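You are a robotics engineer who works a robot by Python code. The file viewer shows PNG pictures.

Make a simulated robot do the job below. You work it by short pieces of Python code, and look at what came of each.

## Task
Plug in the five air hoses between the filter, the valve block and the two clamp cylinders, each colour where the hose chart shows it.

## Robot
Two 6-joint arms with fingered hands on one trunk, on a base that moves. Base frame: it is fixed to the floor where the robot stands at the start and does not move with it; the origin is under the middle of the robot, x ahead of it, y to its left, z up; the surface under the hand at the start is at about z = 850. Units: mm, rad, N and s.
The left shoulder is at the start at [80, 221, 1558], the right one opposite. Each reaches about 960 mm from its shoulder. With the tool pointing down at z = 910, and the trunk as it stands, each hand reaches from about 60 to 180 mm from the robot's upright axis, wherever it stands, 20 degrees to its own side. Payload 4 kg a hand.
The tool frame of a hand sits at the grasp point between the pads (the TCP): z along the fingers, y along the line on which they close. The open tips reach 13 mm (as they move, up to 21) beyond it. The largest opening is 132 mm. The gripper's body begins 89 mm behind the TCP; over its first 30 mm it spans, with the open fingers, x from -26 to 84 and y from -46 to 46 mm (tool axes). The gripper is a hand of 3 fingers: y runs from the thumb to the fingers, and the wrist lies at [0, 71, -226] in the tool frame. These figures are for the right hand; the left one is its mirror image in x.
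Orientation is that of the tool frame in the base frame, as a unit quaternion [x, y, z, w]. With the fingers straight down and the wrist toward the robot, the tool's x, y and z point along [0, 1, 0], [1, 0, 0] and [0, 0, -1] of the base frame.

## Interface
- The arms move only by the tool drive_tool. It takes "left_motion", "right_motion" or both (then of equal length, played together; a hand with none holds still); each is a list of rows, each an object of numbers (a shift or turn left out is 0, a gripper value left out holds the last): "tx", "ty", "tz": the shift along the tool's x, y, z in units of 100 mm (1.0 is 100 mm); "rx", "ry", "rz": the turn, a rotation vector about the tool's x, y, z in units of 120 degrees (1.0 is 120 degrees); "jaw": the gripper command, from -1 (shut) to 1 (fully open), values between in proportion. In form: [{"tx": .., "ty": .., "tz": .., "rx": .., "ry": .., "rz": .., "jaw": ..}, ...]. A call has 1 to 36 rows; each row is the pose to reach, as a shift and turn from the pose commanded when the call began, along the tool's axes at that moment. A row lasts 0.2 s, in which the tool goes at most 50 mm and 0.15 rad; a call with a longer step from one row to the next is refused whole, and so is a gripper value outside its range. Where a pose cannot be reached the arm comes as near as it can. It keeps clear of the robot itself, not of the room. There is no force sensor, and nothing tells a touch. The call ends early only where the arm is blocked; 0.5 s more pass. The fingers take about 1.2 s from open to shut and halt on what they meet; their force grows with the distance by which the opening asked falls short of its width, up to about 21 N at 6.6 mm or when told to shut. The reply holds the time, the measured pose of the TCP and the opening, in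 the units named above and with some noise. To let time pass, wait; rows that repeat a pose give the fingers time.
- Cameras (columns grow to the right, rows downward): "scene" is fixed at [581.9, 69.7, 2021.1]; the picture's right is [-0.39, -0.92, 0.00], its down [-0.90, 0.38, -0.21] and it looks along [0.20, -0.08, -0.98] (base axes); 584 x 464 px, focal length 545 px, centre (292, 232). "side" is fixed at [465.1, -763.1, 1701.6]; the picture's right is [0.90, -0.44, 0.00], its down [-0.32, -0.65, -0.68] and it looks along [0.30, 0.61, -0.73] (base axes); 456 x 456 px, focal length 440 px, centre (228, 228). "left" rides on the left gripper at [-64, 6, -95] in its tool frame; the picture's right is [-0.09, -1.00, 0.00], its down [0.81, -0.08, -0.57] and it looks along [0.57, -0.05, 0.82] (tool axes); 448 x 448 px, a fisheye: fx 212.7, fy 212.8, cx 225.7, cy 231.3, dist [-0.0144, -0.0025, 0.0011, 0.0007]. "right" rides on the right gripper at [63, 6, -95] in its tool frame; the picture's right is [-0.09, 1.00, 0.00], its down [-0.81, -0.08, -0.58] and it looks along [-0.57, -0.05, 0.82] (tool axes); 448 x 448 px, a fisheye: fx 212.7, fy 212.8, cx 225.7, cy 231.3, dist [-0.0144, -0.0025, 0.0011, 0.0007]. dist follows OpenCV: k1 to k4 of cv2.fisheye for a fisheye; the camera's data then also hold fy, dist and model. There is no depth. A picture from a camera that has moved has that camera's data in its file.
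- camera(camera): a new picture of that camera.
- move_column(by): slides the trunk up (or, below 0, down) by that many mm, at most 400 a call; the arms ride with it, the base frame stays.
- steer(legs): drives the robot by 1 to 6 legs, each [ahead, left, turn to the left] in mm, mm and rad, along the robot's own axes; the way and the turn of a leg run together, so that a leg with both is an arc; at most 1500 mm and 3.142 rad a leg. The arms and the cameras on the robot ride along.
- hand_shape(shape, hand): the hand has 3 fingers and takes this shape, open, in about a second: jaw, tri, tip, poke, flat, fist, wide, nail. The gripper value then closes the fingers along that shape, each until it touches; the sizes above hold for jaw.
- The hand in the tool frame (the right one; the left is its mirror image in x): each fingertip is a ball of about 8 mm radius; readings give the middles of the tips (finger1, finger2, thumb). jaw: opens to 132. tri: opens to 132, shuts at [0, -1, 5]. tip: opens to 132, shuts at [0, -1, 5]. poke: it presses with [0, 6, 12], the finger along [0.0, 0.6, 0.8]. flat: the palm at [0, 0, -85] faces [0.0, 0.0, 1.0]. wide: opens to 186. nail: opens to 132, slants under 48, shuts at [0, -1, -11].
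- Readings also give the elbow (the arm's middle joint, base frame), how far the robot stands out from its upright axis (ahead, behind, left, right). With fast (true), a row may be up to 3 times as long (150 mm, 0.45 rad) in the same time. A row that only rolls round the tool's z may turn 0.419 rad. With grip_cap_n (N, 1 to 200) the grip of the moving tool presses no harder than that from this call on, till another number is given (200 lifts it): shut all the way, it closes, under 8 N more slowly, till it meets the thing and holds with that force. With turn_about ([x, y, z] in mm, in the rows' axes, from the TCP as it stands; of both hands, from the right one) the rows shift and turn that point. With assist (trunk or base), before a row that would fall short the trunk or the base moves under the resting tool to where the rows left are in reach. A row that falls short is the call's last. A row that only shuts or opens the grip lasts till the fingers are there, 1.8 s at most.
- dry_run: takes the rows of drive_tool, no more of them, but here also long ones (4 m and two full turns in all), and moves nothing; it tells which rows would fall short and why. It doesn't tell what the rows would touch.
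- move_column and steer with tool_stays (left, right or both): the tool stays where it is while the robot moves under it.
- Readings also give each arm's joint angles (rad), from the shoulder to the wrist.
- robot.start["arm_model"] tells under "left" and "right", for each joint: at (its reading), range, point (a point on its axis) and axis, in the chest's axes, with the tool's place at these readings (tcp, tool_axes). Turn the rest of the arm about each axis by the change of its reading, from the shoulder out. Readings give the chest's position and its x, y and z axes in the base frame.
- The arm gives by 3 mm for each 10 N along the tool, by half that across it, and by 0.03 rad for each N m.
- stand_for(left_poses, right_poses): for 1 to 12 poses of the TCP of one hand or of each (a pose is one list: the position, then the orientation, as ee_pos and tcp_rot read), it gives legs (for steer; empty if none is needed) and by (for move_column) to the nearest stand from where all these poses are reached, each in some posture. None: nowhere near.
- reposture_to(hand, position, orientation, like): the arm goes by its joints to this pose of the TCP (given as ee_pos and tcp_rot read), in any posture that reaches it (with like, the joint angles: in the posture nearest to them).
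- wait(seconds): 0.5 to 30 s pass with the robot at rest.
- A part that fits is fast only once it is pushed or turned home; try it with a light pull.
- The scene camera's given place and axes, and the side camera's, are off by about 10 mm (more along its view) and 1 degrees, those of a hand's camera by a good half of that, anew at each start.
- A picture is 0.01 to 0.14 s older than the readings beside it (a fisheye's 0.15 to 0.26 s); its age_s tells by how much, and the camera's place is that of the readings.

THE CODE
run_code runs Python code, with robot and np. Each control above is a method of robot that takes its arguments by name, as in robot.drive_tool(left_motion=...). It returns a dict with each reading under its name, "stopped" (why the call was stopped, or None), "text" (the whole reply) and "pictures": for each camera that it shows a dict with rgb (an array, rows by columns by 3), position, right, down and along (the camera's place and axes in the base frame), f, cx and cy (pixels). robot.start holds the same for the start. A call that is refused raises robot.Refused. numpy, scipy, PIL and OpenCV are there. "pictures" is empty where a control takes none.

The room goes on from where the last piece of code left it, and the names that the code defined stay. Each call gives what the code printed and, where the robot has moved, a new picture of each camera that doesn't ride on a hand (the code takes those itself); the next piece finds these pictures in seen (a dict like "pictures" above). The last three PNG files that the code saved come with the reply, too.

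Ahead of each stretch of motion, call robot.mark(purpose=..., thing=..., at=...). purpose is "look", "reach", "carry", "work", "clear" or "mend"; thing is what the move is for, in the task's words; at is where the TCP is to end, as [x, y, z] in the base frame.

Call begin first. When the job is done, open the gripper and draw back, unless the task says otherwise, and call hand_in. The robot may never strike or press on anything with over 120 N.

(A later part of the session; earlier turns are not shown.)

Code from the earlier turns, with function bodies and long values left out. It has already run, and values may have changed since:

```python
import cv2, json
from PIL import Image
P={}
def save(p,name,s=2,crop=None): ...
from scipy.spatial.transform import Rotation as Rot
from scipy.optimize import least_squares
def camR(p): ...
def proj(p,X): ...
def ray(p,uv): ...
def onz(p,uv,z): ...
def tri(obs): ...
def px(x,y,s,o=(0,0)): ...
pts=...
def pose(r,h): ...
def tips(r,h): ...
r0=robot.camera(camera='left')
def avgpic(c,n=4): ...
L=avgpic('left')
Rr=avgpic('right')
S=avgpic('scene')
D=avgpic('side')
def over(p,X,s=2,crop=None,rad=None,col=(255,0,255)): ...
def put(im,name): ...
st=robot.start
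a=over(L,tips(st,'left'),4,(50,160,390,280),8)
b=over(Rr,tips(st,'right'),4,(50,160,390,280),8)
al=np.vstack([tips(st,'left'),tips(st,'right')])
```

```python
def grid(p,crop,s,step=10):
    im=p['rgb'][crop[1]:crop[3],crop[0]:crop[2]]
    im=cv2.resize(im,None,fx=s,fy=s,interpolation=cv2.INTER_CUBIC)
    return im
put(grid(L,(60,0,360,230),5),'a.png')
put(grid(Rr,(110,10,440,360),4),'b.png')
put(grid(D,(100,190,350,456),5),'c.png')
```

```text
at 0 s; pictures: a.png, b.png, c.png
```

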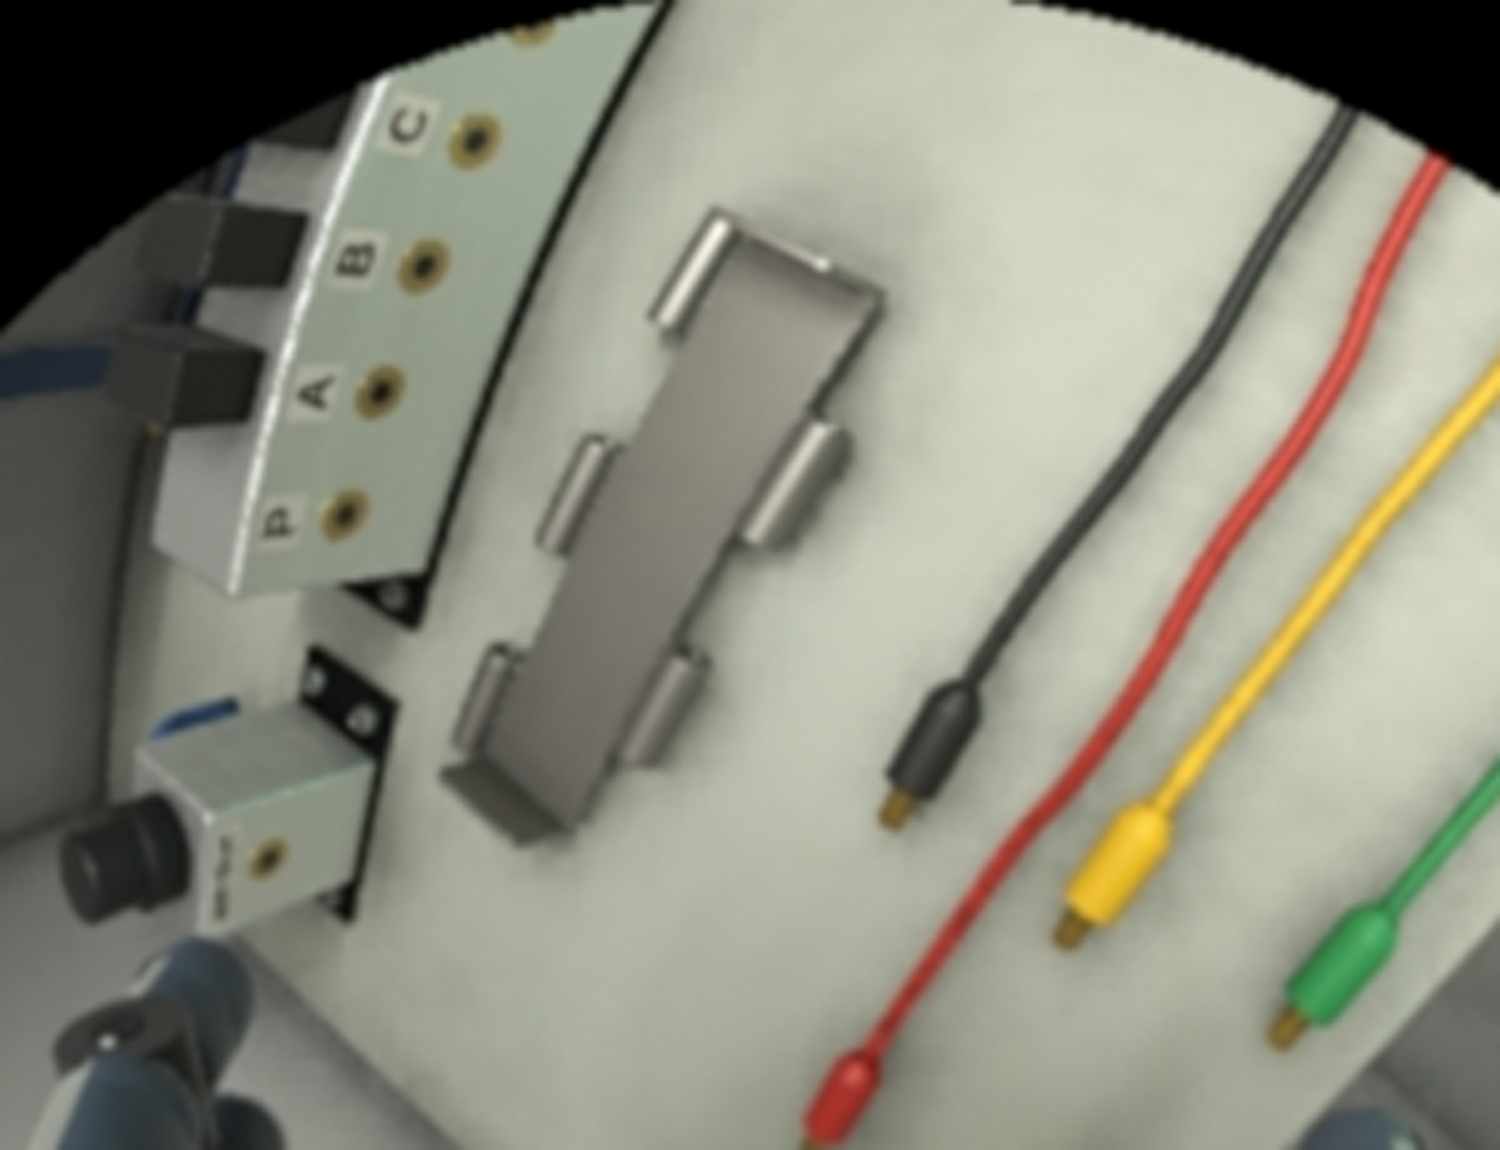

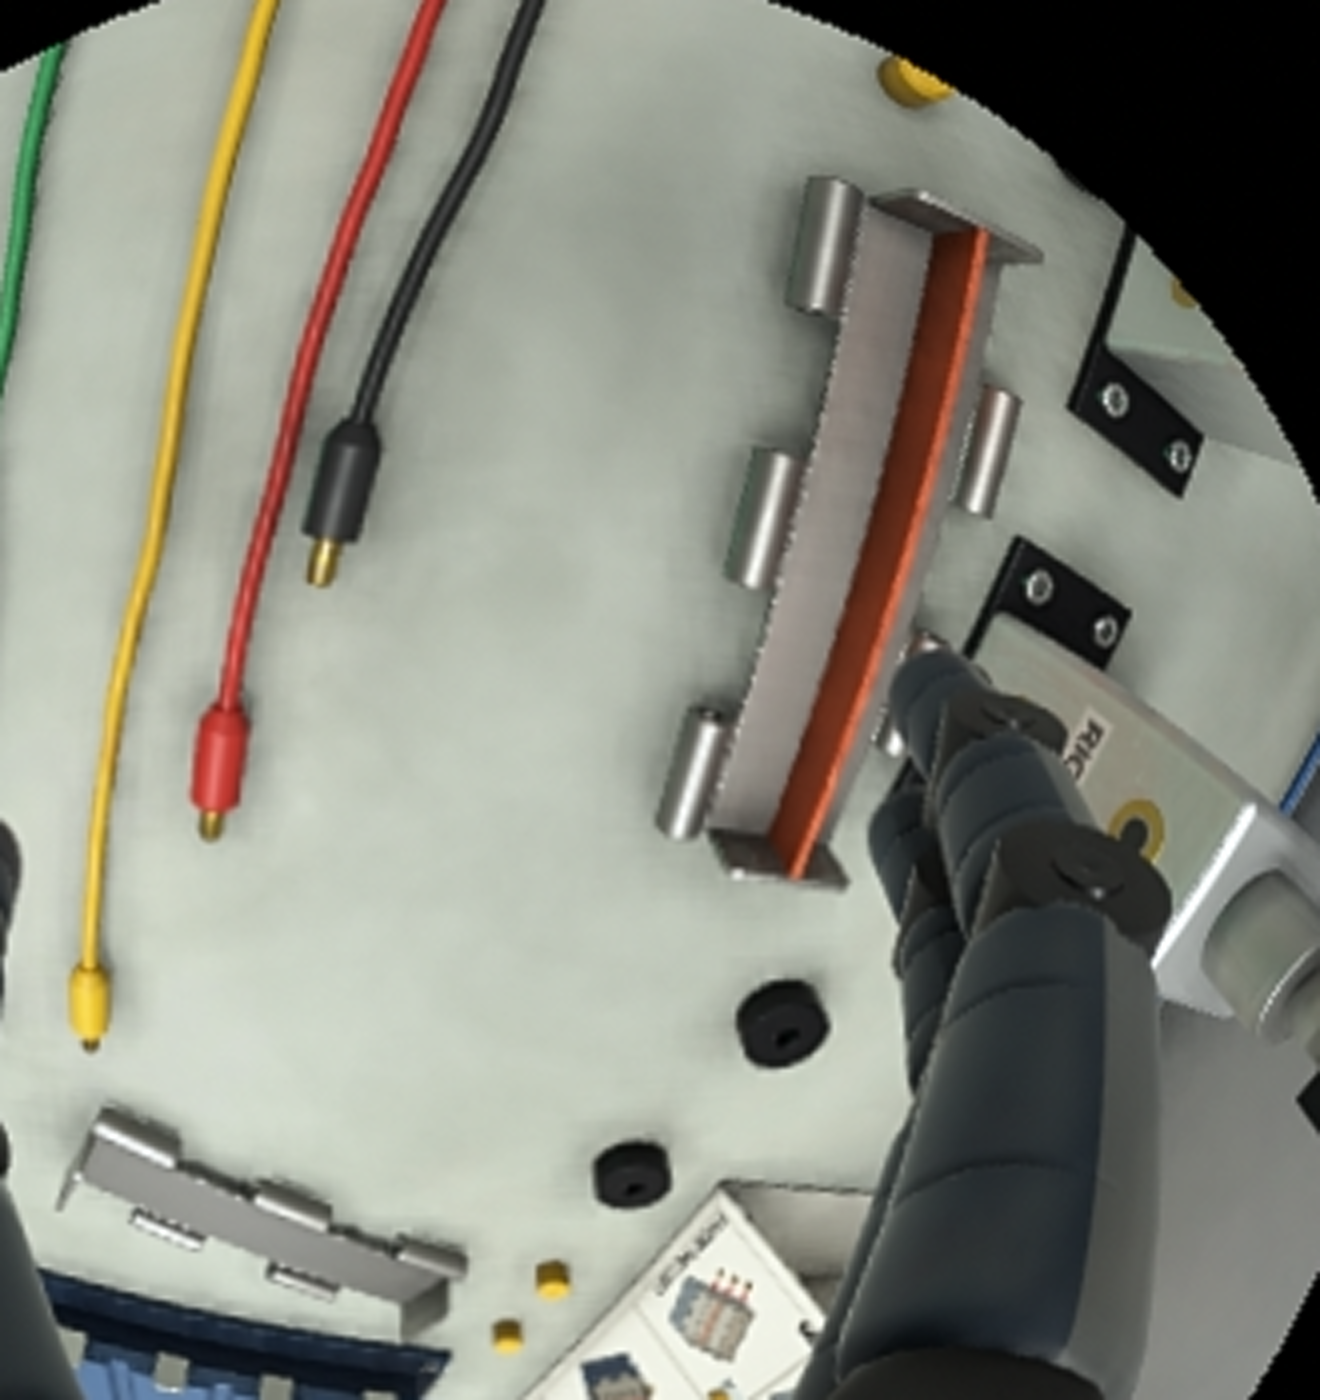

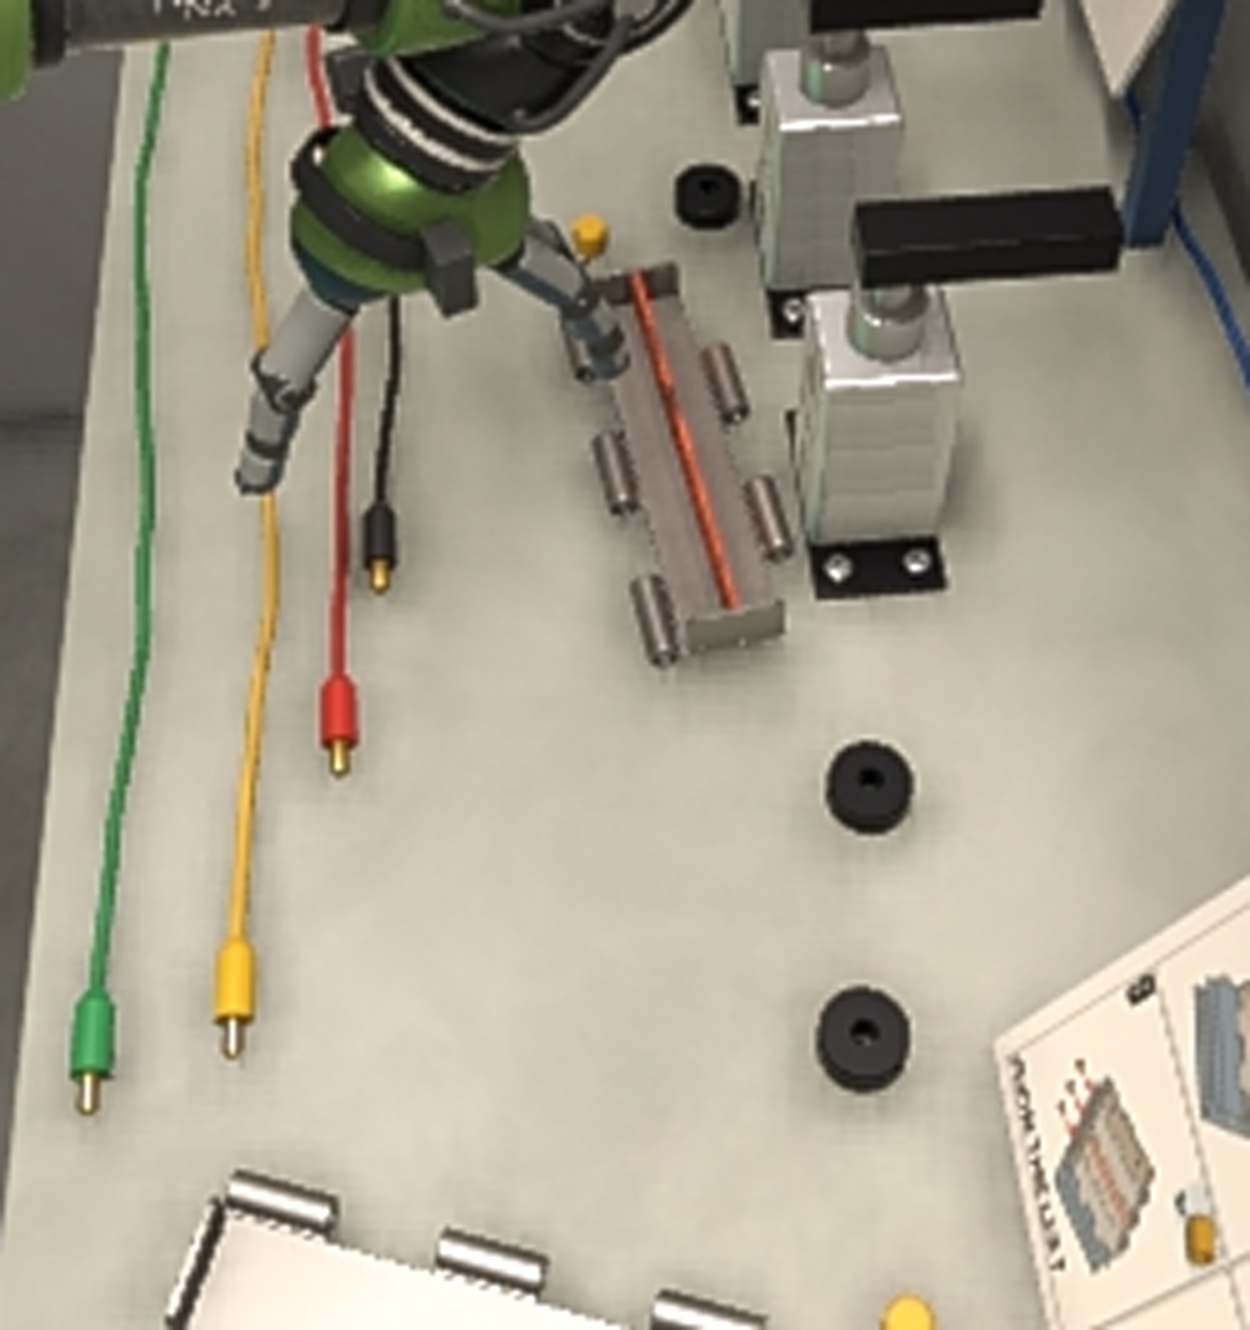

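```python
V={'S0':('scene',S),'D0':('side',D),'L0':('left',L),'R0':('right',Rr)}
OBS=[]  # (point, view, uv, sigma)
def ob(n,v,x,y,s,o=(0,0),sg=0.5): OBS.append((n,v,px(x,y,s,o),sg))
oL=(60,0);oR=(110,10);oD=(100,190);oa=(80,80);ob_=(280,80)
for n,(x,y) in dict(P=(346,515),A=(381,392),B=(424,267),C=(476,141),F=(268,859),sF1=(363,719),sF2=(313,680),sV=(393,597),kLt=(892,820),Ftop=(88,877),Vtl=(234,594)).items(): ob(n,'L0',x,y,5,oL)
for n,(x,y) in dict(P=(592,671),A=(709,668),B=(826,665),C=(943,662),Dp=(1061,659),F=(207,678),sF1=(365,679),sF2=(369,587),sV=(510,678),Ftop=(149,536),Vtl=(503,641),sV2=(1173,659)).items(): ob(n,'S0',x,y,6,oa)
for n,(x,y) in dict(sL1=(1115,400),sL2=(1180,457),sR1=(1039,586),sR2=(1105,630),kRt=(320,577),rRt=(211,831),yRt=(91,1043),RU=(1135,833),wh2=(786,1037),wh3=(634,1188),cap2=(553,1283),LL=(1188,290),Rtl=(1252,806),card=(722,1185),rib1=(983,231),rib2=(795,876)).items(): ob(n,'R0',x,y,4,oR,0.7 if n not in('LL',) else 2)
for n,(x,y) in dict(sL1=(367,649),sL2=(364,554),sR1=(553,645),sR2=(548,551),RU=(710,597),RL=(680,647),LU=(276,608),LL=(266,658),wh3=(1346,677),wh1=(157,743),cap=(221,903),Rtl=(651,577),card=(1339,552),rib1=(356,843)).items(): ob(n,'S0',x,y,6,ob_)
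for n,(x,y) in dict(kRt=(380,584),rRt=(340,766),yRt=(233,1049),gRt=(88,1105),wh2=(871,778),wh3=(864,1031),wh1=(707,187),cap=(590,227),sL1=(793,310),sV2=(755,101),cap2=(909,1314),card=(995,1046),rib1=(637,274),rib2=(732,605)).items(): ob(n,'D0',x,y,5,oD,0.6)
ob('kRt','S0',848-600,526,6,(370,190));ob('rRt','S0',1096-600,569,6,(370,190));ob('cap2','S0',1648,575,3)
ob('kLt','S0',283,326,6,(130,230),1.0)
ob('rLt','S0',373,901,3);ob('rLt','L0',445,460,2);ob('rLt','D0',388,487,6,(100,60),1)
ob('FLc','S0',178,1061,3);ob('FLc','L0',477,601,2,sg=1);ob('FLc','D0',198,365,6,(100,60),1)
ob('Ftop','D0',735,310,3,sg=1);ob('Vtl','D0',718,406,3,sg=1)
FIX={}
tl,tr=tips(st,'left'),tips(st,'right')
for i in range(3): FIX['l%d'%i]=tl[i];FIX['r%d'%i]=tr[i]
ob('l0','L0',197,156,4,(50,160),1.5);ob('l1','L0',222,280,4,(50,160),1.5);ob('l2','L0',1130,297,4,(50,160),2)
ob('r0','R0',1178,580-480,4,(50,160),1.5);ob('r1','R0',1155,718-480,4,(50,160),2);ob('r2','R0',212,738-480,4,(50,160),2)
ob('l0','S0',218,198,6,(130,230),1);ob('l1','S0',145,230,6,(130,230),1);ob('r2','S0',1007-600,598,6,(370,190),1);ob('r0','S0',772-600,191,6,(370,190),1)
ob('l2','D0',163,496,6,(100,60),1);ob('l0','D0',440,297,6,(100,60),1);ob('r2','D0',728-600,510,6,(130,200),1)
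ZP={'kRt':('T',8),'rRt':('T',8),'yRt':('T',8),'gRt':('T',8),'kLt':('T',8),'rLt':('T',8),'FLc':('T',0)}
CAMS=['scene','side','left','right']
COR={c:np.zeros(6) for c in CAMS}
def fix(c,p,cor=None,extra=None):
    cor=COR[c] if cor is None else cor
    if extra is not None: cor=cor+extra
    R=camR(p);q=dict(p);q['position']=p['position']+R@cor[:3];R2=R@Rot.from_rotvec(cor[3:]).as_matrix()
    q['right'],q['down'],q['along']=R2.T;return q
X={};TZ=850.
def bundle(verbose=True,thr=1.5):
    global TZ
    cnt={}
    for n,v,uv,sg in OBS: cnt.setdefault(n,[]).append((v,uv))
    names=[n for n in cnt if n not in FIX and (len(cnt[n])>1 or n in ZP)]
    for n in names:
        if n not in X:
            o=[(fix(*V[v]),uv) for v,uv in cnt[n]]
            X[n]=tri(o)[0] if len(o)>1 else onz(o[0][0],o[0][1],858)
    hv=[v for v in V if V[v][0] in('left','right') and any(o[1]==v for o in OBS)]
    x0=np.concatenate([COR[c] for c in CAMS]+[[TZ]]+[X[n] for n in names]+[np.zeros(6*len(hv))])
    use=[o for o in OBS if o[0] in names or o[0] in FIX]
    byv={}
    for o in use: byv.setdefault(o[1],[]).append(o)
    def un(x):
        C={c:x[6*i:6*i+6] for i,c in enumerate(CAMS)};Xs={n:x[25+3*i:28+3*i] for i,n in enumerate(names)};Xs.update(FIX)
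        k=25+3*len(names);E={v:x[k+6*i:k+6*i+6] for i,v in enumerate(hv)}
        return C,x[24],Xs,E
    def res(x,rep=False):
        C,tz,Xs,E=un(x);out=[]
        for v,os in byv.items():
            q=fix(V[v][0],V[v][1],C[V[v][0]],E.get(v))
            e=np.atleast_2d(proj(q,[Xs[o[0]] for o in os]))-np.array([o[2] for o in os])
            out.append((e/np.array([o[3] for o in os])[:,None]).ravel())
            if rep:
                for o,ee in zip(os,e):
                    if np.hypot(*ee)>thr: print('  resid',o[0],v,ee)
        for c in CAMS:
            k=1 if c in('scene','side') else .55
            out.append(C[c]/(k*np.array([8,8,14,.014,.014,.014])))
        for v in hv: out.append(E[v]/np.array([.3,.3,.3,.002,.002,.002]))
        out.append([(tz-850)/3])
        out.append([(Xs[n][2]-tz-z[1])/0.7 for n,z in ZP.items() if n in Xs])
        out.append(EXTRA(Xs))
        return np.concatenate(out)
    s=least_squares(res,x0,loss='soft_l1',f_scale=2,x_scale='jac')
    C,TZ,Xs,E=un(s.x);COR.update(C);X.update({n:Xs[n] for n in names})
    if verbose:
        res(s.x,True)
        cov=np.linalg.pinv(s.jac.T@s.jac);sd=np.sqrt(np.diag(cov))
        for i,c in enumerate(CAMS): print(c,C[c][:3],np.degrees(C[c][3:]).round(2).tolist(),'sd',sd[6*i:6*i+3],np.degrees(sd[6*i+3:6*i+6]).round(2).tolist())
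        print('TZ',round(TZ,2),'cost',round(s.cost,1),len(s.fun)-len(s.x))
        return {n:sd[25+3*i:28+3*i] for i,n in enumerate(names)}
def EXTRA(Xs): return []
sd=bundle()
for n in X: print(n,X[n],sd[n])
```

```text
resid l2 L0 [-1.5 -0.6]
  resid r2 R0 [-0.8  1.4]
scene [ 7.8  5.6 -6. ] [-0.36, 0.34, 0.05] sd [5.6 5.6 2.9] [0.29, 0.28, 0.14]
side [ 3.4 -3.2  1.9] [-0.74, 0.3, 0.31] sd [5.1 4.3 4.1] [0.23, 0.27, 0.23]
left [ 5.7  0.3 -7.6] [-0.13, 0.39, -0.1] sd [1.5 1.  1.3] [0.29, 0.36, 0.26]
right [2.5 6.4 1.2] [-0.19, 0.17, 0.18] sd [1.3 1.  1.1] [0.3, 0.32, 0.24]
TZ 852.81 cost 13.3 86
P [968.4 153.7 900.4] [2.3 1.3 2.9]
A [953.  114.7 900.1] [2.2 1.2 2.9]
B [937.8  76.  899.7] [2.1 1.2 2.9]
C [922.4  36.9 898.9] [2.  1.3 3. ]
F [1017.5  278.9  907.2] [2.5 1.9 2.9]
sF1 [1012.5  234.7  860.7] [2.8 1.8 3.5]
sF2 [1045.4  221.   860.5] [2.9 1.8 3.7]
sV [991.3 185.8 861.8] [2.7 1.6 3.5]
kLt [791.4 233.9 860.8] [1.5 1.4 1.8]
Ftop [1047.   268.5  970.4] [2.3 1.7 2.5]
Vtl [977.7 174.7 937.2] [2.  1.3 2.3]
sV2 [901.9 -42.9 859. ] [1.7 1.3 3.1]
sL1 [ 848.  -179.   858.4] [1.5 1.2 2.4]
sL2 [ 882.5 -193.   857.6] [2.  1.4 3.3]
sR1 [ 822.4 -243.7  858.2] [2.  1.5 3.6]
sR2 [ 856.6 -257.5  857.3] [2.  1.6 3.5]
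kRt [ 605.  -234.9  860.9] [1.  1.1 1.7]
rRt [ 556.4 -309.7  860.9] [1.2 1.3 1.7]
yRt [ 476.4 -401.3  860.8] [1.7 1.7 1.7]
RU [ 797.1 -276.1  950. ] [1.6 1.4 2.2]
wh2 [ 749.7 -416.9  866.9] [1.5 1.8 2.3]
wh3 [ 693.8 -505.8  867.1] [1.4 1.9 2.4]
cap2 [ 656.8 -599.   865.2] [1.6 2.2 2.8]
LL [ 853.4 -138.6  885.2] [2.  1.5 4.9]
Rtl [ 805.8 -253.3  975.6] [1.6 1.2 1.9]
card [ 739.3 -530.7  856.1] [1.5 2.  2.6]
rib1 [ 779.  -140.7  882.7] [1.3 1.  2.3]
rib2 [ 732.9 -327.6  885. ] [1.3 1.5 2.1]
wh1 [844.7 -92.  865.5] [1.5 1.3 2.9]
cap [780.  -89.2 865. ] [1.3 1.2 2.8]
gRt [ 420.7 -396.9  860.8] [2.  2.  1.8]
rLt [803.7 347.7 860.8] [1.6 1.9 1.7]
FLc [753.6 512.2 852.8] [1.9 2.7 1.8]
at 0 s; pictures: none, as the robot has not moved
```

```python
TH=np.radians(-21.6)
Wv=np.array([np.cos(TH),np.sin(TH),0]);Uv=np.array([np.sin(TH),-np.cos(TH),0]);Zv=np.array([0,0,1.])
MT=np.array([Uv,Wv,Zv]).T
def tb(x): return np.array(x)@MT
def bs(u,w=None,z=None): return MT@np.array(u if w is None else [u,w,z],float)
for n in X: print(n,tb(X[n]))
Sc,Dc,Lc,Rc=[fix(*V[v]) for v in['S0','D0','L0','R0']]
def Z(p,x,y,s,z,o=(0,0)): return tb(onz(p,px(x,y,s,o),z))
def onw(p,uv,w):
    d=ray(p,uv);return p['position']+d*(w-p['position']@Wv)/(d@Wv)
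print('back edge',Z(Sc,220,300,3,852),Z(Sc,1500,275,3,852),'front',Z(Sc,178,1061,3,852),Z(Sc,1460,1028,3,852))
print('blue tip',Z(Sc,1187,110,6,860,ob_),'front',Z(Sc,1157,110,6,860,ob_),'rear',Z(Sc,1068,112,6,860,ob_),'hose',Z(Sc,740,103,6,855,ob_),Z(Sc,470,115,6,855,ob_))
print('blue left tip',Z(Lc,155,430,5,860,oL))
print('legs',Z(Sc,640,238,6,852,oa),Z(Sc,690,236,6,852,oa),Z(Sc,216,220,6,852,ob_),Z(Dc,1125,247,5,852,oD),Z(Dc,1162,245,5,852,oD))
for n,o in dict(chartBL=[(Sc,px(437,323,3)),(Dc,px(865,316,3))],chartBR=[(Sc,px(1066,304,3)),(Dc,px(972,626,3))],armR=[(Sc,px(706,466,6,ob_)),(Dc,px(856,203,5,oD))],armR2=[(Sc,px(783,157,6,ob_)),(Dc,px(1123,237,5,oD))]).items():
    x,e=tri(o);print(n,tb(x),e)
for n in['LU','LL','RL','RU']:
    uv=[o[2] for o in OBS if o[0]==n and o[1]=='S0'][0];print(n,tb(onw(Sc,uv,843.5)))
for n,a in dict(kL=[(892,820),(908,785),(962,682)],yL=[(1067,940),(1088,908),(1156,808)],gL=[(1280,1040),(1303,1008),(1387,910)]).items(): print(n,[Z(Lc,*q,5,860.8,oL) for q in a])
print('rL',Z(Lc,445,460,2,860.8),Z(Lc,467,424,2,860.8))
for n,a in dict(kR=[(320,584),(329,530),(360,420)],rR=[(210,838),(215,800),(229,704)]).items(): print(n,[Z(Rc,*q,4,860.8,oR) for q in a])
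for n,a in dict(yR=[(233,1056),(234,1015),(237,935)],gR=[(88,1112),(91,1070),(97,990)]).items(): print(n,[Z(Dc,*q,5,860.8,oD) for q in a])
print('plate1',[Z(Sc,*q,3,858) for q in[(430,660),(430,725),(716,668),(708,752)]])
print('plate2',[Z(Sc,*q,3,858) for q in[(1008,632),(1018,715),(1215,592)]],Z(Dc,690,660,5,855,oD),Z(Dc,785,635,5,855,oD))
print('plate3',[Z(Sc,*q,3,858) for q in[(1640,642),(1737,660),(1595,900),(1680,922)]])
print('card',Z(Sc,1480,283,3,853),Z(Sc,1510,516,3,853), tb(tri([(Sc,px(1640,152,3)),(Dc,px(1250,967,3))])[0]))
print('base outline',[Z(Sc,*q,3,300) for q in[(1170,1245),(930,1360),(1330,1380)]])
```

```text
P [-499.4  843.8  900.4]
A [-457.5  843.9  900.1]
B [-415.9  844.   899.7]
C [-373.9  844.1  898.9]
F [-633.8  843.4  907.2]
sF1 [-590.9  855.   860.7]
sF2 [-590.4  890.6  860.5]
sV [-537.7  853.3  861.8]
kLt [-508.8  649.7  860.8]
Ftop [-635.   874.7  970.4]
Vtl [-522.4  844.8  937.2]
sV2 [-292.2  854.4  859. ]
sL1 [-145.7  854.3  858.4]
sL2 [-145.4  891.5  857.6]
sR1 [-76.1 854.4 858.2]
sR2 [-75.9 891.2 857.3]
kRt [ -4.3 649.  860.9]
rRt [ 83.1 631.3 860.9]
yRt [197.8 590.7 860.8]
RU [-36.7 842.7 950. ]
wh2 [111.6 850.5 866.9]
wh3 [214.9 831.3 867.1]
cap2 [315.2 831.2 865.2]
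LL [-185.3  844.5  885.2]
Rtl [-61.1 842.4 975.6]
card [221.3 882.7 856.1]
rib1 [-155.9  776.1  882.7]
rib2 [ 34.8 802.  885. ]
wh1 [-225.4  819.2  865.5]
cap [-204.1  758.1  865. ]
gRt [214.1 537.3 860.8]
rLt [-619.1  619.3  860.8]
FLc [-753.7  512.1  852.8]
back edge [-755.5 1086.4  852. ] [ 237.9 1080.3  852. ] front [-754.1  512.   852. ] [146.7 507.7 852. ]
blue tip [ 181.  1061.4  860. ] front [ 169.4 1061.7  860. ] rear [ 135.  1061.8  860. ] hose [   9.9 1071.4  855. ] [ -95.  1069.2  855. ]
blue left tip [-526.5 1063.3  860. ]
legs [-492.9 1030.6  852. ] [-473.7 1030.9  852. ] [-194.8 1029.8  852. ] [-177.2 1030.2  852. ] [-176.8 1049.4  852. ]
chartBL [-543.6  985.8 1015.7] [array([-0. , -0.2]), array([-0.1,  0.1])]
chartBR [-125.7  987.4 1017.9] [array([-0. , -0.4]), array([-0.3,  0.1])]
armR [ -54.1  858.4 1038.7] [array([0. , 0.2]), array([ 0.1, -0.1])]
armR2 [ -22.8  961.  1043. ] [array([0. , 0.3]), array([ 0.3, -0.1])]
LU [-186.   843.5  948.4]
LL [-185.6  843.5  888. ]
RL [-35.2 843.5 887.7]
RU [-36.1 843.5 947.5]
kL [array([-509. ,  649.9,  860.8]), array([-497.8,  650.8,  860.8]), array([-465.4,  651.8,  860.8])]
yL [array([-507.1,  593.2,  860.8]), array([-496.2,  593.5,  860.8]), array([-463.5,  594. ,  860.8])]
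gL [array([-491.5,  534.2,  860.8]), array([-480.7,  535.2,  860.8]), array([-446.9,  535.2,  860.8])]
rL [-619.2  619.7  860.8] [-577.4  620.3  860.8]
kR [array([ -2.1, 649.1, 860.8]), array([-17.3, 648. , 860.8]), array([-47.9, 648.6, 860.8])]
rR [array([ 86.1, 631.1, 860.8]), array([ 71.8, 631. , 860.8]), array([ 38.9, 630.6, 860.8])]
yR [array([200.6, 590.9, 860.8]), array([184.7, 590.8, 860.8]), array([152.6, 590.9, 860.8])]
gR [array([216.7, 537.5, 860.8]), array([201. , 537.4, 860.8]), array([170. , 537.3, 860.8])]
plate1 [array([-584.2,  794.1,  858. ]), array([-582.9,  745.5,  858. ]), array([-374.8,  782.1,  858. ]), array([-381.2,  719.7,  858. ])]
plate2 [array([-159.4,  803.1,  858. ]), array([-155. ,  740.6,  858. ]), array([ -4.4, 829.3, 858. ])] [ 42.7 783.  855. ] [ 34.1 826.  855. ]
plate3 [array([306.7, 782.2, 858. ]), array([376.6, 766.6, 858. ]), array([250.4, 594.1, 858. ]), array([309.1, 576.8, 858. ])]
card [ 221.2 1073.5  853. ] [223.5 883.7 853. ] [ 219.1 1031.7 1115.2]
base outline [array([ 27.8, 302.1, 300. ]), array([-218.3,  200.5,  300. ]), array([178.2, 169.5, 300. ])]
at 0 s; pictures: none, as the robot has not moved
```

```python
AM=st['arm_model'];JI=[0,1,3,4,5,6]
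def _rot(a,t):
    K=np.array([[0,-a[2],a[1]],[a[2],0,-a[0]],[-a[1],a[0],0]]);return np.eye(3)+np.sin(t)*K+(1-np.cos(t))*K@K
MOD={}
for h in AM:
    m=AM[h];ax=np.array(m['axis'])[JI];ax/=np.linalg.norm(ax,axis=1)[:,None]
    U_,_,Vt=np.linalg.svd(np.array(m['tool_axes']).T)
    MOD[h]=dict(at=np.array(m['at'])[JI],pt=np.array(m['point'])[JI],ax=ax,tcp=np.array(m['tcp']),R=U_@Vt,lo=np.array(m['range'])[JI,0],hi=np.array(m['range'])[JI,1])
def fk(h,q,full=False):
    m=MOD[h];R=np.eye(3);t=np.zeros(3);ps=[];As=[]
    for i in range(6):
        ps.append(R@m['pt'][i]+t);As.append(R@m['ax'][i])
        Ri=_rot(m['ax'][i],q[i]-m['at'][i]);t=t+R@(m['pt'][i]-Ri@m['pt'][i]);R=R@Ri
    T=np.eye(4);T[:3,:3]=R@m['R'];T[:3,3]=R@m['tcp']+t
    return (T,np.array(ps),np.array(As)) if full else T
def ik(h,T,q0,it=60):
    q=np.array(q0,float);m=MOD[h]
    for _ in range(it):
        Tc,ps,As=fk(h,q,True)
        e=np.r_[T[:3,3]-Tc[:3,3],200*Rot.from_matrix(T[:3,:3]@Tc[:3,:3].T).as_rotvec()]
        if np.linalg.norm(e)<0.05:break
        J=np.vstack([np.cross(As,Tc[:3,3]-ps).T,200*As.T])
        dq=np.linalg.solve(J.T@J+25*np.eye(6),J.T@e);dq*=min(1,0.4/np.abs(dq).max())
        q=np.clip(q+dq,m['lo'],m['hi'])
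    return q,np.linalg.norm(e)
def chestT(r):
    T=np.eye(4);U_,_,Vt=np.linalg.svd(np.array(r['chest axes']).T);T[:3,:3]=U_@Vt;T[:3,3]=r['chest position'];return T
def standT(u,w,z=1557.5,yaw=0):
    T=np.eye(4);T[:3,:3]=Rot.from_euler('z',TH+yaw).as_matrix()@chestT(st)[:3,:3];T[:3,3]=bs(u,w,z)+Rot.from_euler('z',TH+yaw).apply([3,-2,0]);return T
def jq(r,h): return np.array(r[h+'_joint angles'])[JI]
for h in AM: print(h,(chestT(st)@fk(h,jq(st,h)))[:3,3],st[h+'_ee_pos'])
def GT(h,p,head,tilt=0,roll=0,pitch=0):
    """tool pose holding a plug whose tip points along heading (deg, 0=+w, +90=left); camera on the hose side; tilt leans the hand back over the hose"""
    a=np.radians(head);d=np.cos(a)*Wv-np.sin(a)*Uv
    x=d if h=='left' else -d;z=-Zv;y=np.cross(z,x);R=np.array([x,y,z]).T
    side=np.cross(Zv,d)
    R=Rot.from_rotvec(side*np.radians(pitch)).as_matrix()@Rot.from_rotvec(d*np.radians(roll)).as_matrix()@Rot.from_rotvec(-side*np.radians(tilt)).as_matrix()@R
    T=np.eye(4);T[:3,:3]=R;T[:3,3]=bs(p);return T
print(GT('left',(0,0,0),0,20)[:3,2]@MT)
def test(C,items):
    for n,h,T in items:
        q,e=ik(h,np.linalg.inv(C)@T,jq(st,h) if h=='left' else [0,.64,1,0,-1.7,0])
        print('  %-6s %-5s'%(n,h),np.round(q,2).tolist(),'ERR %.0f'%e if e>0.5 else '')
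tilt=15
items=[(n,'left',GT('left',(u,w,866),90,tilt)) for n,u,w in[('kL',-482,651),('rL',-592,620),('yL',-480,593),('gL',-465,535)]]
items+=[(n,'right',GT('right',(u,w,866),-90,tilt)) for n,u,w in[('kR',-32,648),('rR',56,631),('yR',169,591),('gR',186,537)]]
items+=[(n,'left',GT('left',(u,828,z),0,tilt)) for n,u,z in[('F',-634,912),('P',-499,905),('A',-457,905),('D',-332,905)]]
items+=[(n,'right',GT('right',(u,828,z),0,tilt)) for n,u,z in[('P',-499,905),('LL',-186,892),('LU',-186,953),('RL',-36,892),('RU',-36,953)]]
for u,w,z in[(-240,185,1557),(-240,185,1500),(-330,185,1520)]:
    print(u,w,z);test(standT(u,w,z),items)
# wall corner
def vline(p,uvs):
    return [(tb(p['position'])[:2],(ray(p,uv)@MT)[:2]) for uv in uvs]
ls=vline(Sc,[px(5,58,3),px(120,190,3),px(205,282,3)])+vline(Dc,[px(960,5,3),px(954,60,3)])
A=np.zeros((2,2));b=np.zeros(2)
for o,d in ls:
    d=d/np.linalg.norm(d);M=np.eye(2)-np.outer(d,d);A+=M;b+=M@o
print('corner',np.linalg.solve(A,b))
```

```text
left [ 724.6  220.5 1029.8] [728.3, 220.2, 1027.6]
right [ 634.2 -240.8  987.2] [637.2, -241.2, 985.3]
[ 0.   0.3 -0.9]
-240 185 1557
  kL     left  [-0.08, 0.28, 1.04, -0.17, -2.01, 0.15] ERR 9
  rL     left  [0.17, 0.2, 1.15, -0.34, -2.0, -0.12] 
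  yL     left  [-0.09, 0.1, 1.28, -0.16, -2.01, 0.16] ERR 28
  gL     left  [-0.15, -0.05, 1.46, -0.12, -2.01, 0.22] ERR 38
  kR     right [-0.16, 0.28, 1.03, -0.11, -2.01, 0.24] ERR 12
  rR     right [0.03, 0.21, 1.13, -0.25, -2.01, 0.03] ERR 10
  yR     right [0.31, 0.15, 1.22, -0.43, -1.97, -0.26] 
  gR     right [0.4, 0.02, 1.37, -0.48, -1.95, -0.35] 
  F      left  [0.2, 0.43, 0.96, -0.72, -1.1, -1.43] 
  P      left  [-0.06, 0.4, 0.98, -0.75, -1.27, -1.22] 
  A      left  [-0.14, 0.41, 0.96, -0.76, -1.32, -1.15] 
  D      left  [-0.37, 0.55, 0.73, -0.75, -1.41, -0.93] 
  P      right [-0.83, 0.77, 0.57, -0.54, -1.68, -0.61] ERR 137
  LL     right [-0.44, 0.7, 0.41, -0.76, -1.33, -0.76] 
  LU     right [-0.44, 0.55, 0.88, -0.73, -1.56, -0.98] 
  RL     right [-0.17, 0.44, 0.87, -0.77, -1.3, -1.09] 
  RU     right [-0.17, 0.38, 1.15, -0.74, -1.46, -1.24] 
-240 185 1500
  kL     left  [-0.08, 0.23, 1.3, -0.19, -2.01, 0.11] ERR 73
  rL     left  [0.17, 0.15, 1.39, -0.38, -2.01, -0.19] ERR 56
  yL     left  [-0.1, 0.07, 1.51, -0.18, -2.01, 0.12] ERR 90
  gL     left  [-0.16, -0.08, 1.69, -0.13, -2.01, 0.2] ERR 100
  kR     right [-0.16, 0.23, 1.29, -0.12, -2.01, 0.22] ERR 77
  rR     right [0.03, 0.17, 1.38, -0.28, -2.01, -0.03] ERR 71
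  yR     right [0.31, 0.11, 1.44, -0.47, -2.01, -0.35] ERR 40
  gR     right [0.4, -0.01, 1.58, -0.53, -2.01, -0.45] ERR 32
  F      left  [0.2, 0.38, 1.19, -0.67, -1.24, -1.56] 
  P      left  [-0.06, 0.36, 1.21, -0.72, -1.41, -1.35] 
  A      left  [-0.14, 0.37, 1.19, -0.73, -1.46, -1.29] 
  D      left  [-0.37, 0.48, 1.02, -0.74, -1.57, -1.08] 
  P      right [-0.83, 1.09, 0.03, -0.54, -1.53, -0.49] ERR 121
  LL     right [-0.44, 0.55, 0.86, -0.73, -1.55, -0.97] 
  LU     right [-0.44, 0.51, 1.1, -0.74, -1.7, -1.1] 
  RL     right [-0.17, 0.38, 1.13, -0.74, -1.45, -1.23] 
  RU     right [-0.17, 0.37, 1.33, -0.73, -1.58, -1.36] 
-330 185 1520
  kL     left  [-0.27, 0.29, 1.14, -0.03, -2.01, 0.36] ERR 50
  rL     left  [-0.04, 0.15, 1.34, -0.22, -2.01, 0.07] ERR 58
  yL     left  [-0.31, 0.12, 1.37, 0.01, -2.01, 0.4] ERR 70
  gL     left  [-0.39, -0.01, 1.54, 0.08, -2.01, 0.51] ERR 77
  kR     right [0.04, 0.23, 1.23, -0.27, -2.01, -0.01] ERR 43
  rR     right [0.23, 0.21, 1.24, -0.4, -2.01, -0.22] ERR 23
  yR     right [0.5, 0.22, 1.23, -0.55, -1.96, -0.48] 
  gR     right [0.6, 0.11, 1.37, -0.6, -1.93, -0.59] 
  F      left  [0.03, 0.36, 1.17, -0.72, -1.32, -1.39] 
  P      left  [-0.23, 0.41, 1.07, -0.74, -1.46, -1.16] 
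  A      left  [-0.31, 0.45, 1.01, -0.74, -1.5, -1.09] 
  D      left  [-0.52, 0.68, 0.62, -0.72, -1.51, -0.84] 
  P      right [-0.74, 1.03, 0.03, -0.61, -1.45, -0.53] ERR 75
  LL     right [-0.29, 0.45, 0.97, -0.74, -1.45, -1.08] 
  LU     right [-0.29, 0.41, 1.21, -0.74, -1.6, -1.22] 
  RL     right [0.0, 0.37, 1.09, -0.73, -1.29, -1.33] 
  RU     right [0.0, 0.35, 1.31, -0.71, -1.43, -1.46] 
corner [-770.  1101.6]
at 0 s; pictures: none, as the robot has not moved
```

```python
def mkitems(tilt,roll):
    it=[(n,'left',GT('left',(u,w,866),90,tilt,roll)) for n,u,w in[('kL',-482,651),('rL',-592,620),('yL',-480,593),('gL',-465,535)]]
    it+=[(n,'right',GT('right',(u,w,866),-90,tilt,-roll)) for n,u,w in[('kR',-32,648),('rR',56,631),('yR',169,591),('gR',186,537)]]
    it+=[(n,'left',GT('left',(u,828,z),0,tilt)) for n,u,z in[('F',-634,912),('P',-499,905),('A',-457,905),('C',-374,905),('D',-332,905)]]
    it+=[(n,'right',GT('right',(u,828,z),0,tilt)) for n,u,z in[('LL',-186,892),('LU',-186,953),('RL',-36,892),('RU',-36,953)]]
    return it
print(GT('left',(0,0,0),90,0,-10)[:3,2]@MT)
def summ(C,items):
    o=[]
    for n,h,T in items:
        q,e=ik(h,np.linalg.inv(C)@T,[0,.5,1,-.3,-1.7,-.3])
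        o.append('%s:%s'%(n,('E%.0f'%e if e>.5 else ('%.2f'%q[4] if n[0].islower() else '%.2f'%q[2]))))
    return ' '.join(o)
for tilt,roll in[(0,0),(15,0),(15,-6),(25,0)]:
    for u,w,z in[(-240,185,1586),(-240,150,1586),(-240,150,1557),(-240,110,1557)]:
        print(tilt,roll,(u,w,z),summ(standT(u,w,z),mkitems(tilt,roll)))
```

```text
[ 0.   0.2 -1. ]
0 0 (-240, 185, 1586) kL:-1.93 rL:-1.92 yL:-2.00 gL:E7 kR:-1.94 rR:-1.95 yR:-1.90 gR:-1.91 F:E15 P:E7 A:E97 C:E25 D:E34 LL:E54 LU:E18 RL:E22 RU:0.66
0 0 (-240, 150, 1586) kL:-1.85 rL:-1.86 yL:-1.97 gL:E3 kR:-1.86 rR:-1.88 yR:-1.86 gR:-1.90 F:E38 P:E37 A:E39 C:E51 D:E61 LL:E80 LU:E46 RL:E49 RU:E70
0 0 (-240, 150, 1557) kL:-1.98 rL:-1.98 yL:E20 gL:E33 kR:-1.99 rR:-2.00 yR:-1.97 gR:-1.99 F:E22 P:E18 A:E22 C:E35 D:E44 LL:E63 LU:E31 RL:E32 RU:0.45
0 0 (-240, 110, 1557) kL:-1.85 rL:-1.89 yL:E3 gL:E25 kR:-1.87 rR:-1.91 yR:-1.90 gR:-1.96 F:E56 P:E52 A:E55 C:E67 D:E76 LL:E88 LU:E63 RL:E64 RU:E31
15 0 (-240, 185, 1586) kL:-1.92 rL:-1.91 yL:-2.00 gL:E9 kR:-1.93 rR:-1.94 yR:-1.88 gR:-1.87 F:0.80 P:0.82 A:0.79 C:0.64 D:0.47 LL:E18 LU:0.72 RL:0.68 RU:1.03
15 0 (-240, 150, 1586) kL:-1.83 rL:-1.85 yL:-1.96 gL:E4 kR:-1.83 rR:-1.87 yR:-1.84 gR:-1.87 F:0.44 P:0.49 A:0.42 C:E12 D:E22 LL:E42 LU:E4 RL:E7 RU:0.81
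15 0 (-240, 150, 1557) kL:-1.97 rL:-1.97 yL:E18 gL:E34 kR:-1.98 rR:-1.99 yR:-1.94 gR:-1.95 F:0.71 P:0.75 A:0.71 C:0.53 D:E1 LL:E24 LU:0.60 RL:0.58 RU:0.95
15 0 (-240, 110, 1557) kL:-1.82 rL:-1.89 yL:-2.01 gL:E25 kR:-1.82 rR:-1.90 yR:-1.89 gR:-1.94 F:E20 P:E79 A:E12 C:E25 D:E35 LL:E54 LU:E20 RL:E22 RU:0.64
15 -6 (-240, 185, 1586) kL:-1.88 rL:-1.85 yL:-1.93 gL:-1.96 kR:-1.89 rR:-1.88 yR:-1.81 gR:-1.79 F:0.80 P:0.82 A:0.79 C:0.64 D:0.47 LL:E18 LU:0.72 RL:0.68 RU:1.03
15 -6 (-240, 150, 1586) kL:-1.82 rL:-1.81 yL:-1.91 gL:-1.95 kR:-1.83 rR:-1.84 yR:-1.79 gR:-1.80 F:0.44 P:0.49 A:0.42 C:E12 D:E22 LL:E42 LU:E4 RL:E7 RU:0.81
15 -6 (-240, 150, 1557) kL:-1.94 rL:-1.92 yL:-2.00 gL:E10 kR:-1.95 rR:-1.95 yR:-1.89 gR:-1.88 F:0.71 P:0.75 A:0.71 C:0.53 D:E1 LL:E24 LU:0.60 RL:0.58 RU:0.95
15 -6 (-240, 110, 1557) kL:-1.85 rL:-1.86 yL:-1.96 gL:E4 kR:-1.86 rR:-1.88 yR:-1.85 gR:-1.88 F:E20 P:E79 A:E12 C:E25 D:E35 LL:E54 LU:E20 RL:E22 RU:0.64
25 0 (-240, 185, 1586) kL:-1.90 rL:-1.89 yL:-2.00 gL:E12 kR:-1.90 rR:-1.92 yR:-1.86 gR:-1.85 F:0.95 P:0.97 A:0.94 C:0.82 D:0.71 LL:0.31 LU:0.89 RL:0.85 RU:1.15
25 0 (-240, 150, 1586) kL:-1.75 rL:-1.83 yL:-1.95 gL:E5 kR:-1.69 rR:-1.85 yR:-1.83 gR:-1.85 F:0.72 P:0.75 A:0.71 C:0.53 D:E1 LL:E25 LU:0.64 RL:0.57 RU:0.98
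25 0 (-240, 150, 1557) kL:-1.94 rL:-1.95 yL:E16 gL:E36 kR:-1.95 rR:-1.98 yR:-1.93 gR:-1.93 F:0.90 P:0.92 A:0.90 C:0.77 D:0.65 LL:E4 LU:0.82 RL:0.80 RU:1.10
25 0 (-240, 110, 1557) kL:E5 rL:-1.86 yL:-1.99 gL:E25 kR:E8 rR:-1.86 yR:-1.87 gR:-1.92 F:0.58 P:0.62 A:0.57 C:E2 D:E11 LL:E34 LU:0.41 RL:0.34 RU:0.87
at 0 s; pictures: none, as the robot has not moved
```

```python
robot.mark(purpose='reach',thing='black hose',at=bs(-32,648,866).round().tolist())
r=robot.move_column(by=29)
print(r['text'])
r=robot.hand_shape(shape='tip',hand='right')
print(r['text'])
p=robot.camera(camera='right')['pictures']['right'];save(p,'right.png',2)
```

```text
time: 0.9
left_ee_pos: [727.0, 222.4, 1055.2]
left_tcp_rot: [0.684, 0.686, 0.175, 0.173]
left_finger_gap: 131.7
left_shape: jaw
left_fingertips: [[-12.3, 74.2, 4.9], [11.9, 73.9, 5.4], [-0.2, -75.5, 4.0]]
left_joint angles: [0.0, 0.641, 0.0, 0.986, 0.0, -1.824, 0.0]
left_elbow: [333.2, 219.7, 1308.2]
right_ee_pos: [636.9, -240.4, 1014.7]
right_tcp_rot: [0.707, 0.707, -0.001, -0.001]
right_finger_gap: 131.7
right_shape: jaw
right_fingertips: [[12.6, 74.3, 5.5], [-12.0, 74.8, 4.9], [-0.1, -75.1, 3.5]]
right_joint angles: [0.031, 0.827, 0.0, 0.499, -0.023, -2.025, -0.033]
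right_elbow: [381.0, -231.0, 1361.1]
trunk travel left (down, up): [-840.0, 0.0]
robot x, y, heading: [3.2, 1.7, -0.002]
stands out: [806.0, 290.0, 292.0, 295.0]
chest position: [4.8, 0.3, 1586.7]
chest axes: [[1.0, 0.0, -0.0031], [0.0, 1.0, 0.0], [0.0031, 0.0, 1.0]]
time: 1.8
left_ee_pos: [727.4, 219.7, 1056.0]
left_tcp_rot: [0.684, 0.686, 0.175, 0.173]
left_finger_gap: 131.7
left_shape: jaw
left_fingertips: [[-12.3, 74.2, 4.9], [11.9, 73.9, 5.4], [-0.2, -75.5, 4.0]]
left_joint angles: [0.0, 0.639, 0.0, 0.991, 0.0, -1.827, 0.002]
left_elbow: [333.2, 219.7, 1308.2]
right_ee_pos: [638.6, -240.5, 1014.7]
right_tcp_rot: [0.707, 0.707, -0.001, -0.001]
right_finger_gap: 131.7
right_shape: tip
right_fingertips: [[12.6, 74.3, 5.5], [-12.0, 74.8, 4.9], [-0.1, -75.1, 3.5]]
right_joint angles: [0.031, 0.827, 0.0, 0.504, -0.023, -2.028, -0.033]
right_elbow: [379.0, -229.4, 1363.8]
trunk travel left (down, up): [-840.0, 0.0]
robot x, y, heading: [3.2, 1.7, -0.002]
stands out: [807.0, 290.0, 292.0, 295.0]
chest position: [5.8, 0.4, 1587.8]
chest axes: [[1.0, 0.0, -0.0038], [0.0, 1.0, 0.0001], [0.0038, -0.0001, 1.0]]
at 2 s; pictures: scene, side, right.png
```

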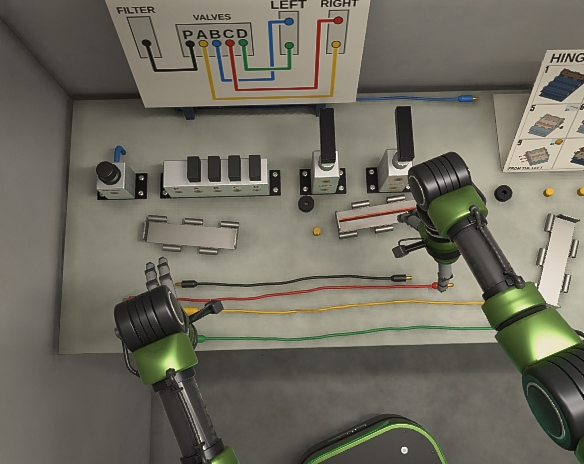

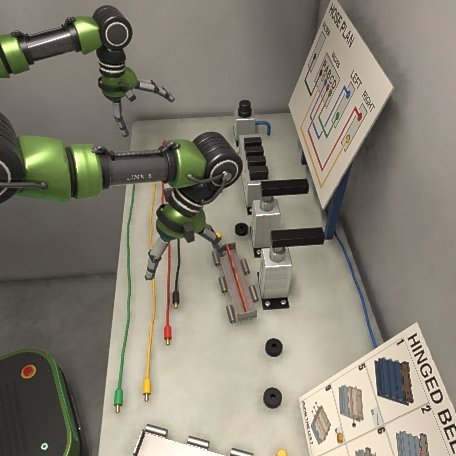

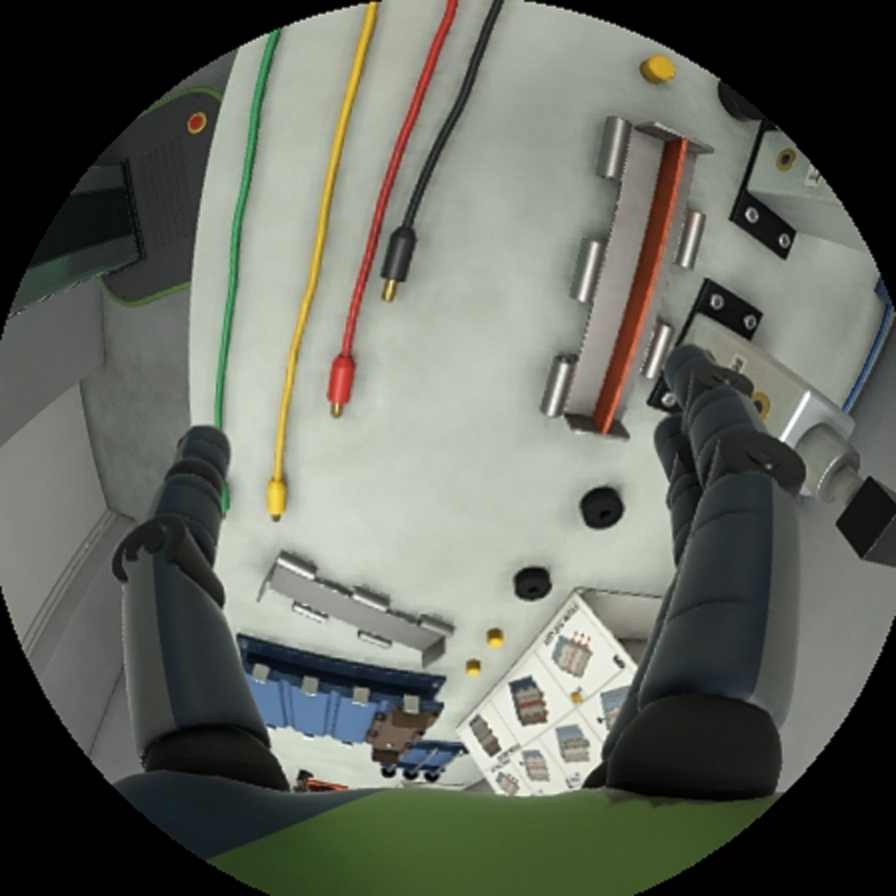

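```python
from scipy.spatial.transform import Slerp, RotationSpline
from scipy.interpolate import PchipInterpolator
LAST=r
CMD={'left':pose(r,'left'),'right':pose(r,'right')}
CMD['left'][:3,3]=[727.5,220.8,1056];CMD['right'][:3,3]=[637.6,-240.7,1014.5]
GAP={'left':132.,'right':132.}
def jaw(g): return float(np.clip(g/66-1,-1,1))
def plan(h,wps,n=None,v=40,wv=0.11,gap=None,gspan=(0,1),ease=True):
    Ts=[CMD[h]]+list(wps)
    ps=np.array([T[:3,3] for T in Ts]);Rs=Rot.from_matrix([T[:3,:3] for T in Ts])
    seg=np.maximum(np.maximum(np.linalg.norm(np.diff(ps,axis=0),axis=1)/v,(Rs[1:]*Rs[:-1].inv()).magnitude()/wv),1e-3)
    s=np.r_[0,np.cumsum(seg)]
    Rm=Rs[len(Ts)//2] if len(Ts)>2 else Rs[0]
    pf=PchipInterpolator(s,ps);rf=PchipInterpolator(s,(Rs*Rm.inv()).as_rotvec())
    sd_=np.linspace(0,s[-1],400);pp=pf(sd_);rr=Rot.from_rotvec(rf(sd_))*Rm
    c=np.r_[0,np.cumsum(np.maximum(np.maximum(np.linalg.norm(np.diff(pp,axis=0),axis=1)/v,(rr[1:]*rr[:-1].inv()).magnitude()/wv),1e-9))]
    if n is None: n=int(np.ceil(c[-1]+(1.5 if ease else 0)))
    n=max(n,1)
    w=np.ones(n)
    if ease and n>=4: w[0]=.45;w[-1]=.3;w[-2]=.75
    f=np.cumsum(w)/w.sum();si=np.interp(f*c[-1],c,sd_)
    out=[]
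    for k,x in enumerate(si):
        T=np.eye(4);T[:3,3]=pf(x);T[:3,:3]=(Rot.from_rotvec(rf(x))*Rm).as_matrix()
        g=GAP[h] if gap is None else GAP[h]+(gap-GAP[h])*np.clip(((k+1)/n-gspan[0])/(gspan[1]-gspan[0]),0,1)
        out.append((T,g))
    return out
def rows(h,pl):
    o=[];Ci=np.linalg.inv(CMD[h])
    for T,g in pl:
        d=Ci@T;rv=Rot.from_matrix(d[:3,:3]).as_rotvec()/np.radians(120);t=d[:3,3]/100
        o.append(dict(tx=float(t[0]),ty=float(t[1]),tz=float(t[2]),rx=float(rv[0]),ry=float(rv[1]),rz=float(rv[2]),jaw=jaw(g)))
    return o
def both(**kw):
    """kw: left=dict(wps=..), right=dict(..) -> equal length plans"""
    n=max(len(plan(h,**a)) for h,a in kw.items())
    return {h:plan(h,**{**a,'n':n}) for h,a in kw.items()}
def check(pls,C=None,verbose=True):
    C=chestT(LAST) if C is None else C;ok=True
    for h,pl in pls.items():
        q=jq(LAST,h);Q=[];E=[]
        for T,g in pl:
            q,e=ik(h,np.linalg.inv(C)@T,q);Q.append(q);E.append(e)
        Q=np.array(Q);ok&=max(E)<.5
        if verbose: print(h,len(pl),'rows maxerr %.1f'%max(E),'elbow min %.2f'%Q[:,2].min(),'wrist min %.2f'%Q[:,4].min(),'maxstep %.2f'%(np.abs(np.diff(Q,axis=0)).max() if len(Q)>1 else 0),'end',Q[-1].round(2).tolist())
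    return ok
def dry(pls):
    r=robot.dry_run(**{h+'_motion':rows(h,pl) for h,pl in pls.items()});print(r['text'])
def status(r):
    for h in('left','right'):
        T=pose(r,h);d=tb(T[:3,3]-CMD[h][:3,3]);a=np.degrees(Rot.from_matrix(T[:3,:3]@CMD[h][:3,:3].T).as_rotvec()@MT)
        print(h,'at',tb(T[:3,3]),'off',d,'deg',a,'gap',r[h+'_finger_gap'],'tips',r[h+'_fingertips'],'q',r[h+'_joint angles'])
    print('t',r['time'],'stopped',r['stopped'],'chest',tb(r['chest position']))
def go(pls,quiet=False,**kw):
    global LAST
    r=robot.drive_tool(**{h+'_motion':rows(h,pl) for h,pl in pls.items()},**kw)
    for h,pl in pls.items(): CMD[h]=pl[-1][0].copy();GAP[h]=pl[-1][1]
    LAST=r
    if not quiet or r['stopped']: status(r)
    if r['stopped']: print(r['text'])
    return r
STU,STW=-265,183
Fin=np.eye(4);Fin[:3,:3]=Rot.from_euler('z',TH).as_matrix();Fin[:3,3]=bs(STU,STW,0)
def baseT(r):
    x,y,a=r['robot x, y, heading'];T=np.eye(4);T[:3,:3]=Rot.from_euler('z',a).as_matrix();T[:2,3]=x,y;return T
Mv=baseT(LAST)@np.linalg.inv(Fin)
hl=Mv@GT('left',(-475,645,940),90,10,-12);hr=Mv@GT('right',(-40,645,940),-90,10,12)
print(tb(hl[:3,3]),tb(hr[:3,3]))
pls=both(left=dict(wps=[hl],gap=36),right=dict(wps=[hr],gap=36))
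check(pls);dry(pls)
```

```text
[-367.4  355.3  940. ] [ 37.4 514.7 940. ]
left 9 rows maxerr 14.7 elbow min 1.01 wrist min -2.01 maxstep 0.11 end [-0.12, 0.09, 1.46, -0.09, -2.01, 0.18]
right 9 rows maxerr 43.6 elbow min 0.57 wrist min -2.01 maxstep 0.25 end [-0.09, 0.08, 1.47, -0.1, -2.01, 0.14]
left hand would fall short: row 6, 7, 8, 9 (row 6: joint 5 at its end (1 is at the shoulder); short by 29.0 mm and 0.035 rad; no clear posture reaches the last pose from here; it does with the base -71.0 mm ahead and 71.0 to the left; it does with the tool turned by [0.192, -0.175, 0.0] rad about the base axes; with assist the robot looks for a place from which the rows are in reach)
right hand would fall short: row 1, 2, 3, 4, 5, 6, 7, 8, 9 (row 1: joint 5 at its end (1 is at the shoulder); short by 10.0 mm and 0.017 rad; no clear posture reaches the last pose from here; it does with the base 0.0 mm ahead and 100.0 to the left; it does with the tool turned by [0.175, -0.175, 0.07] rad about the base axes; with assist the robot looks for a place from which the rows are in reach)
left fingertips at the last pose, as now bent (base frame): [[539.0, 200.0, 950.0], [538.0, 224.0, 954.0], [393.0, 212.0, 922.0]]
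right fingertips at the last pose, as now bent (base frame): [[536.0, -213.0, 950.0], [535.0, -237.0, 954.0], [390.0, -225.0, 922.0]]
at 2 s; pictures: scene, side
```

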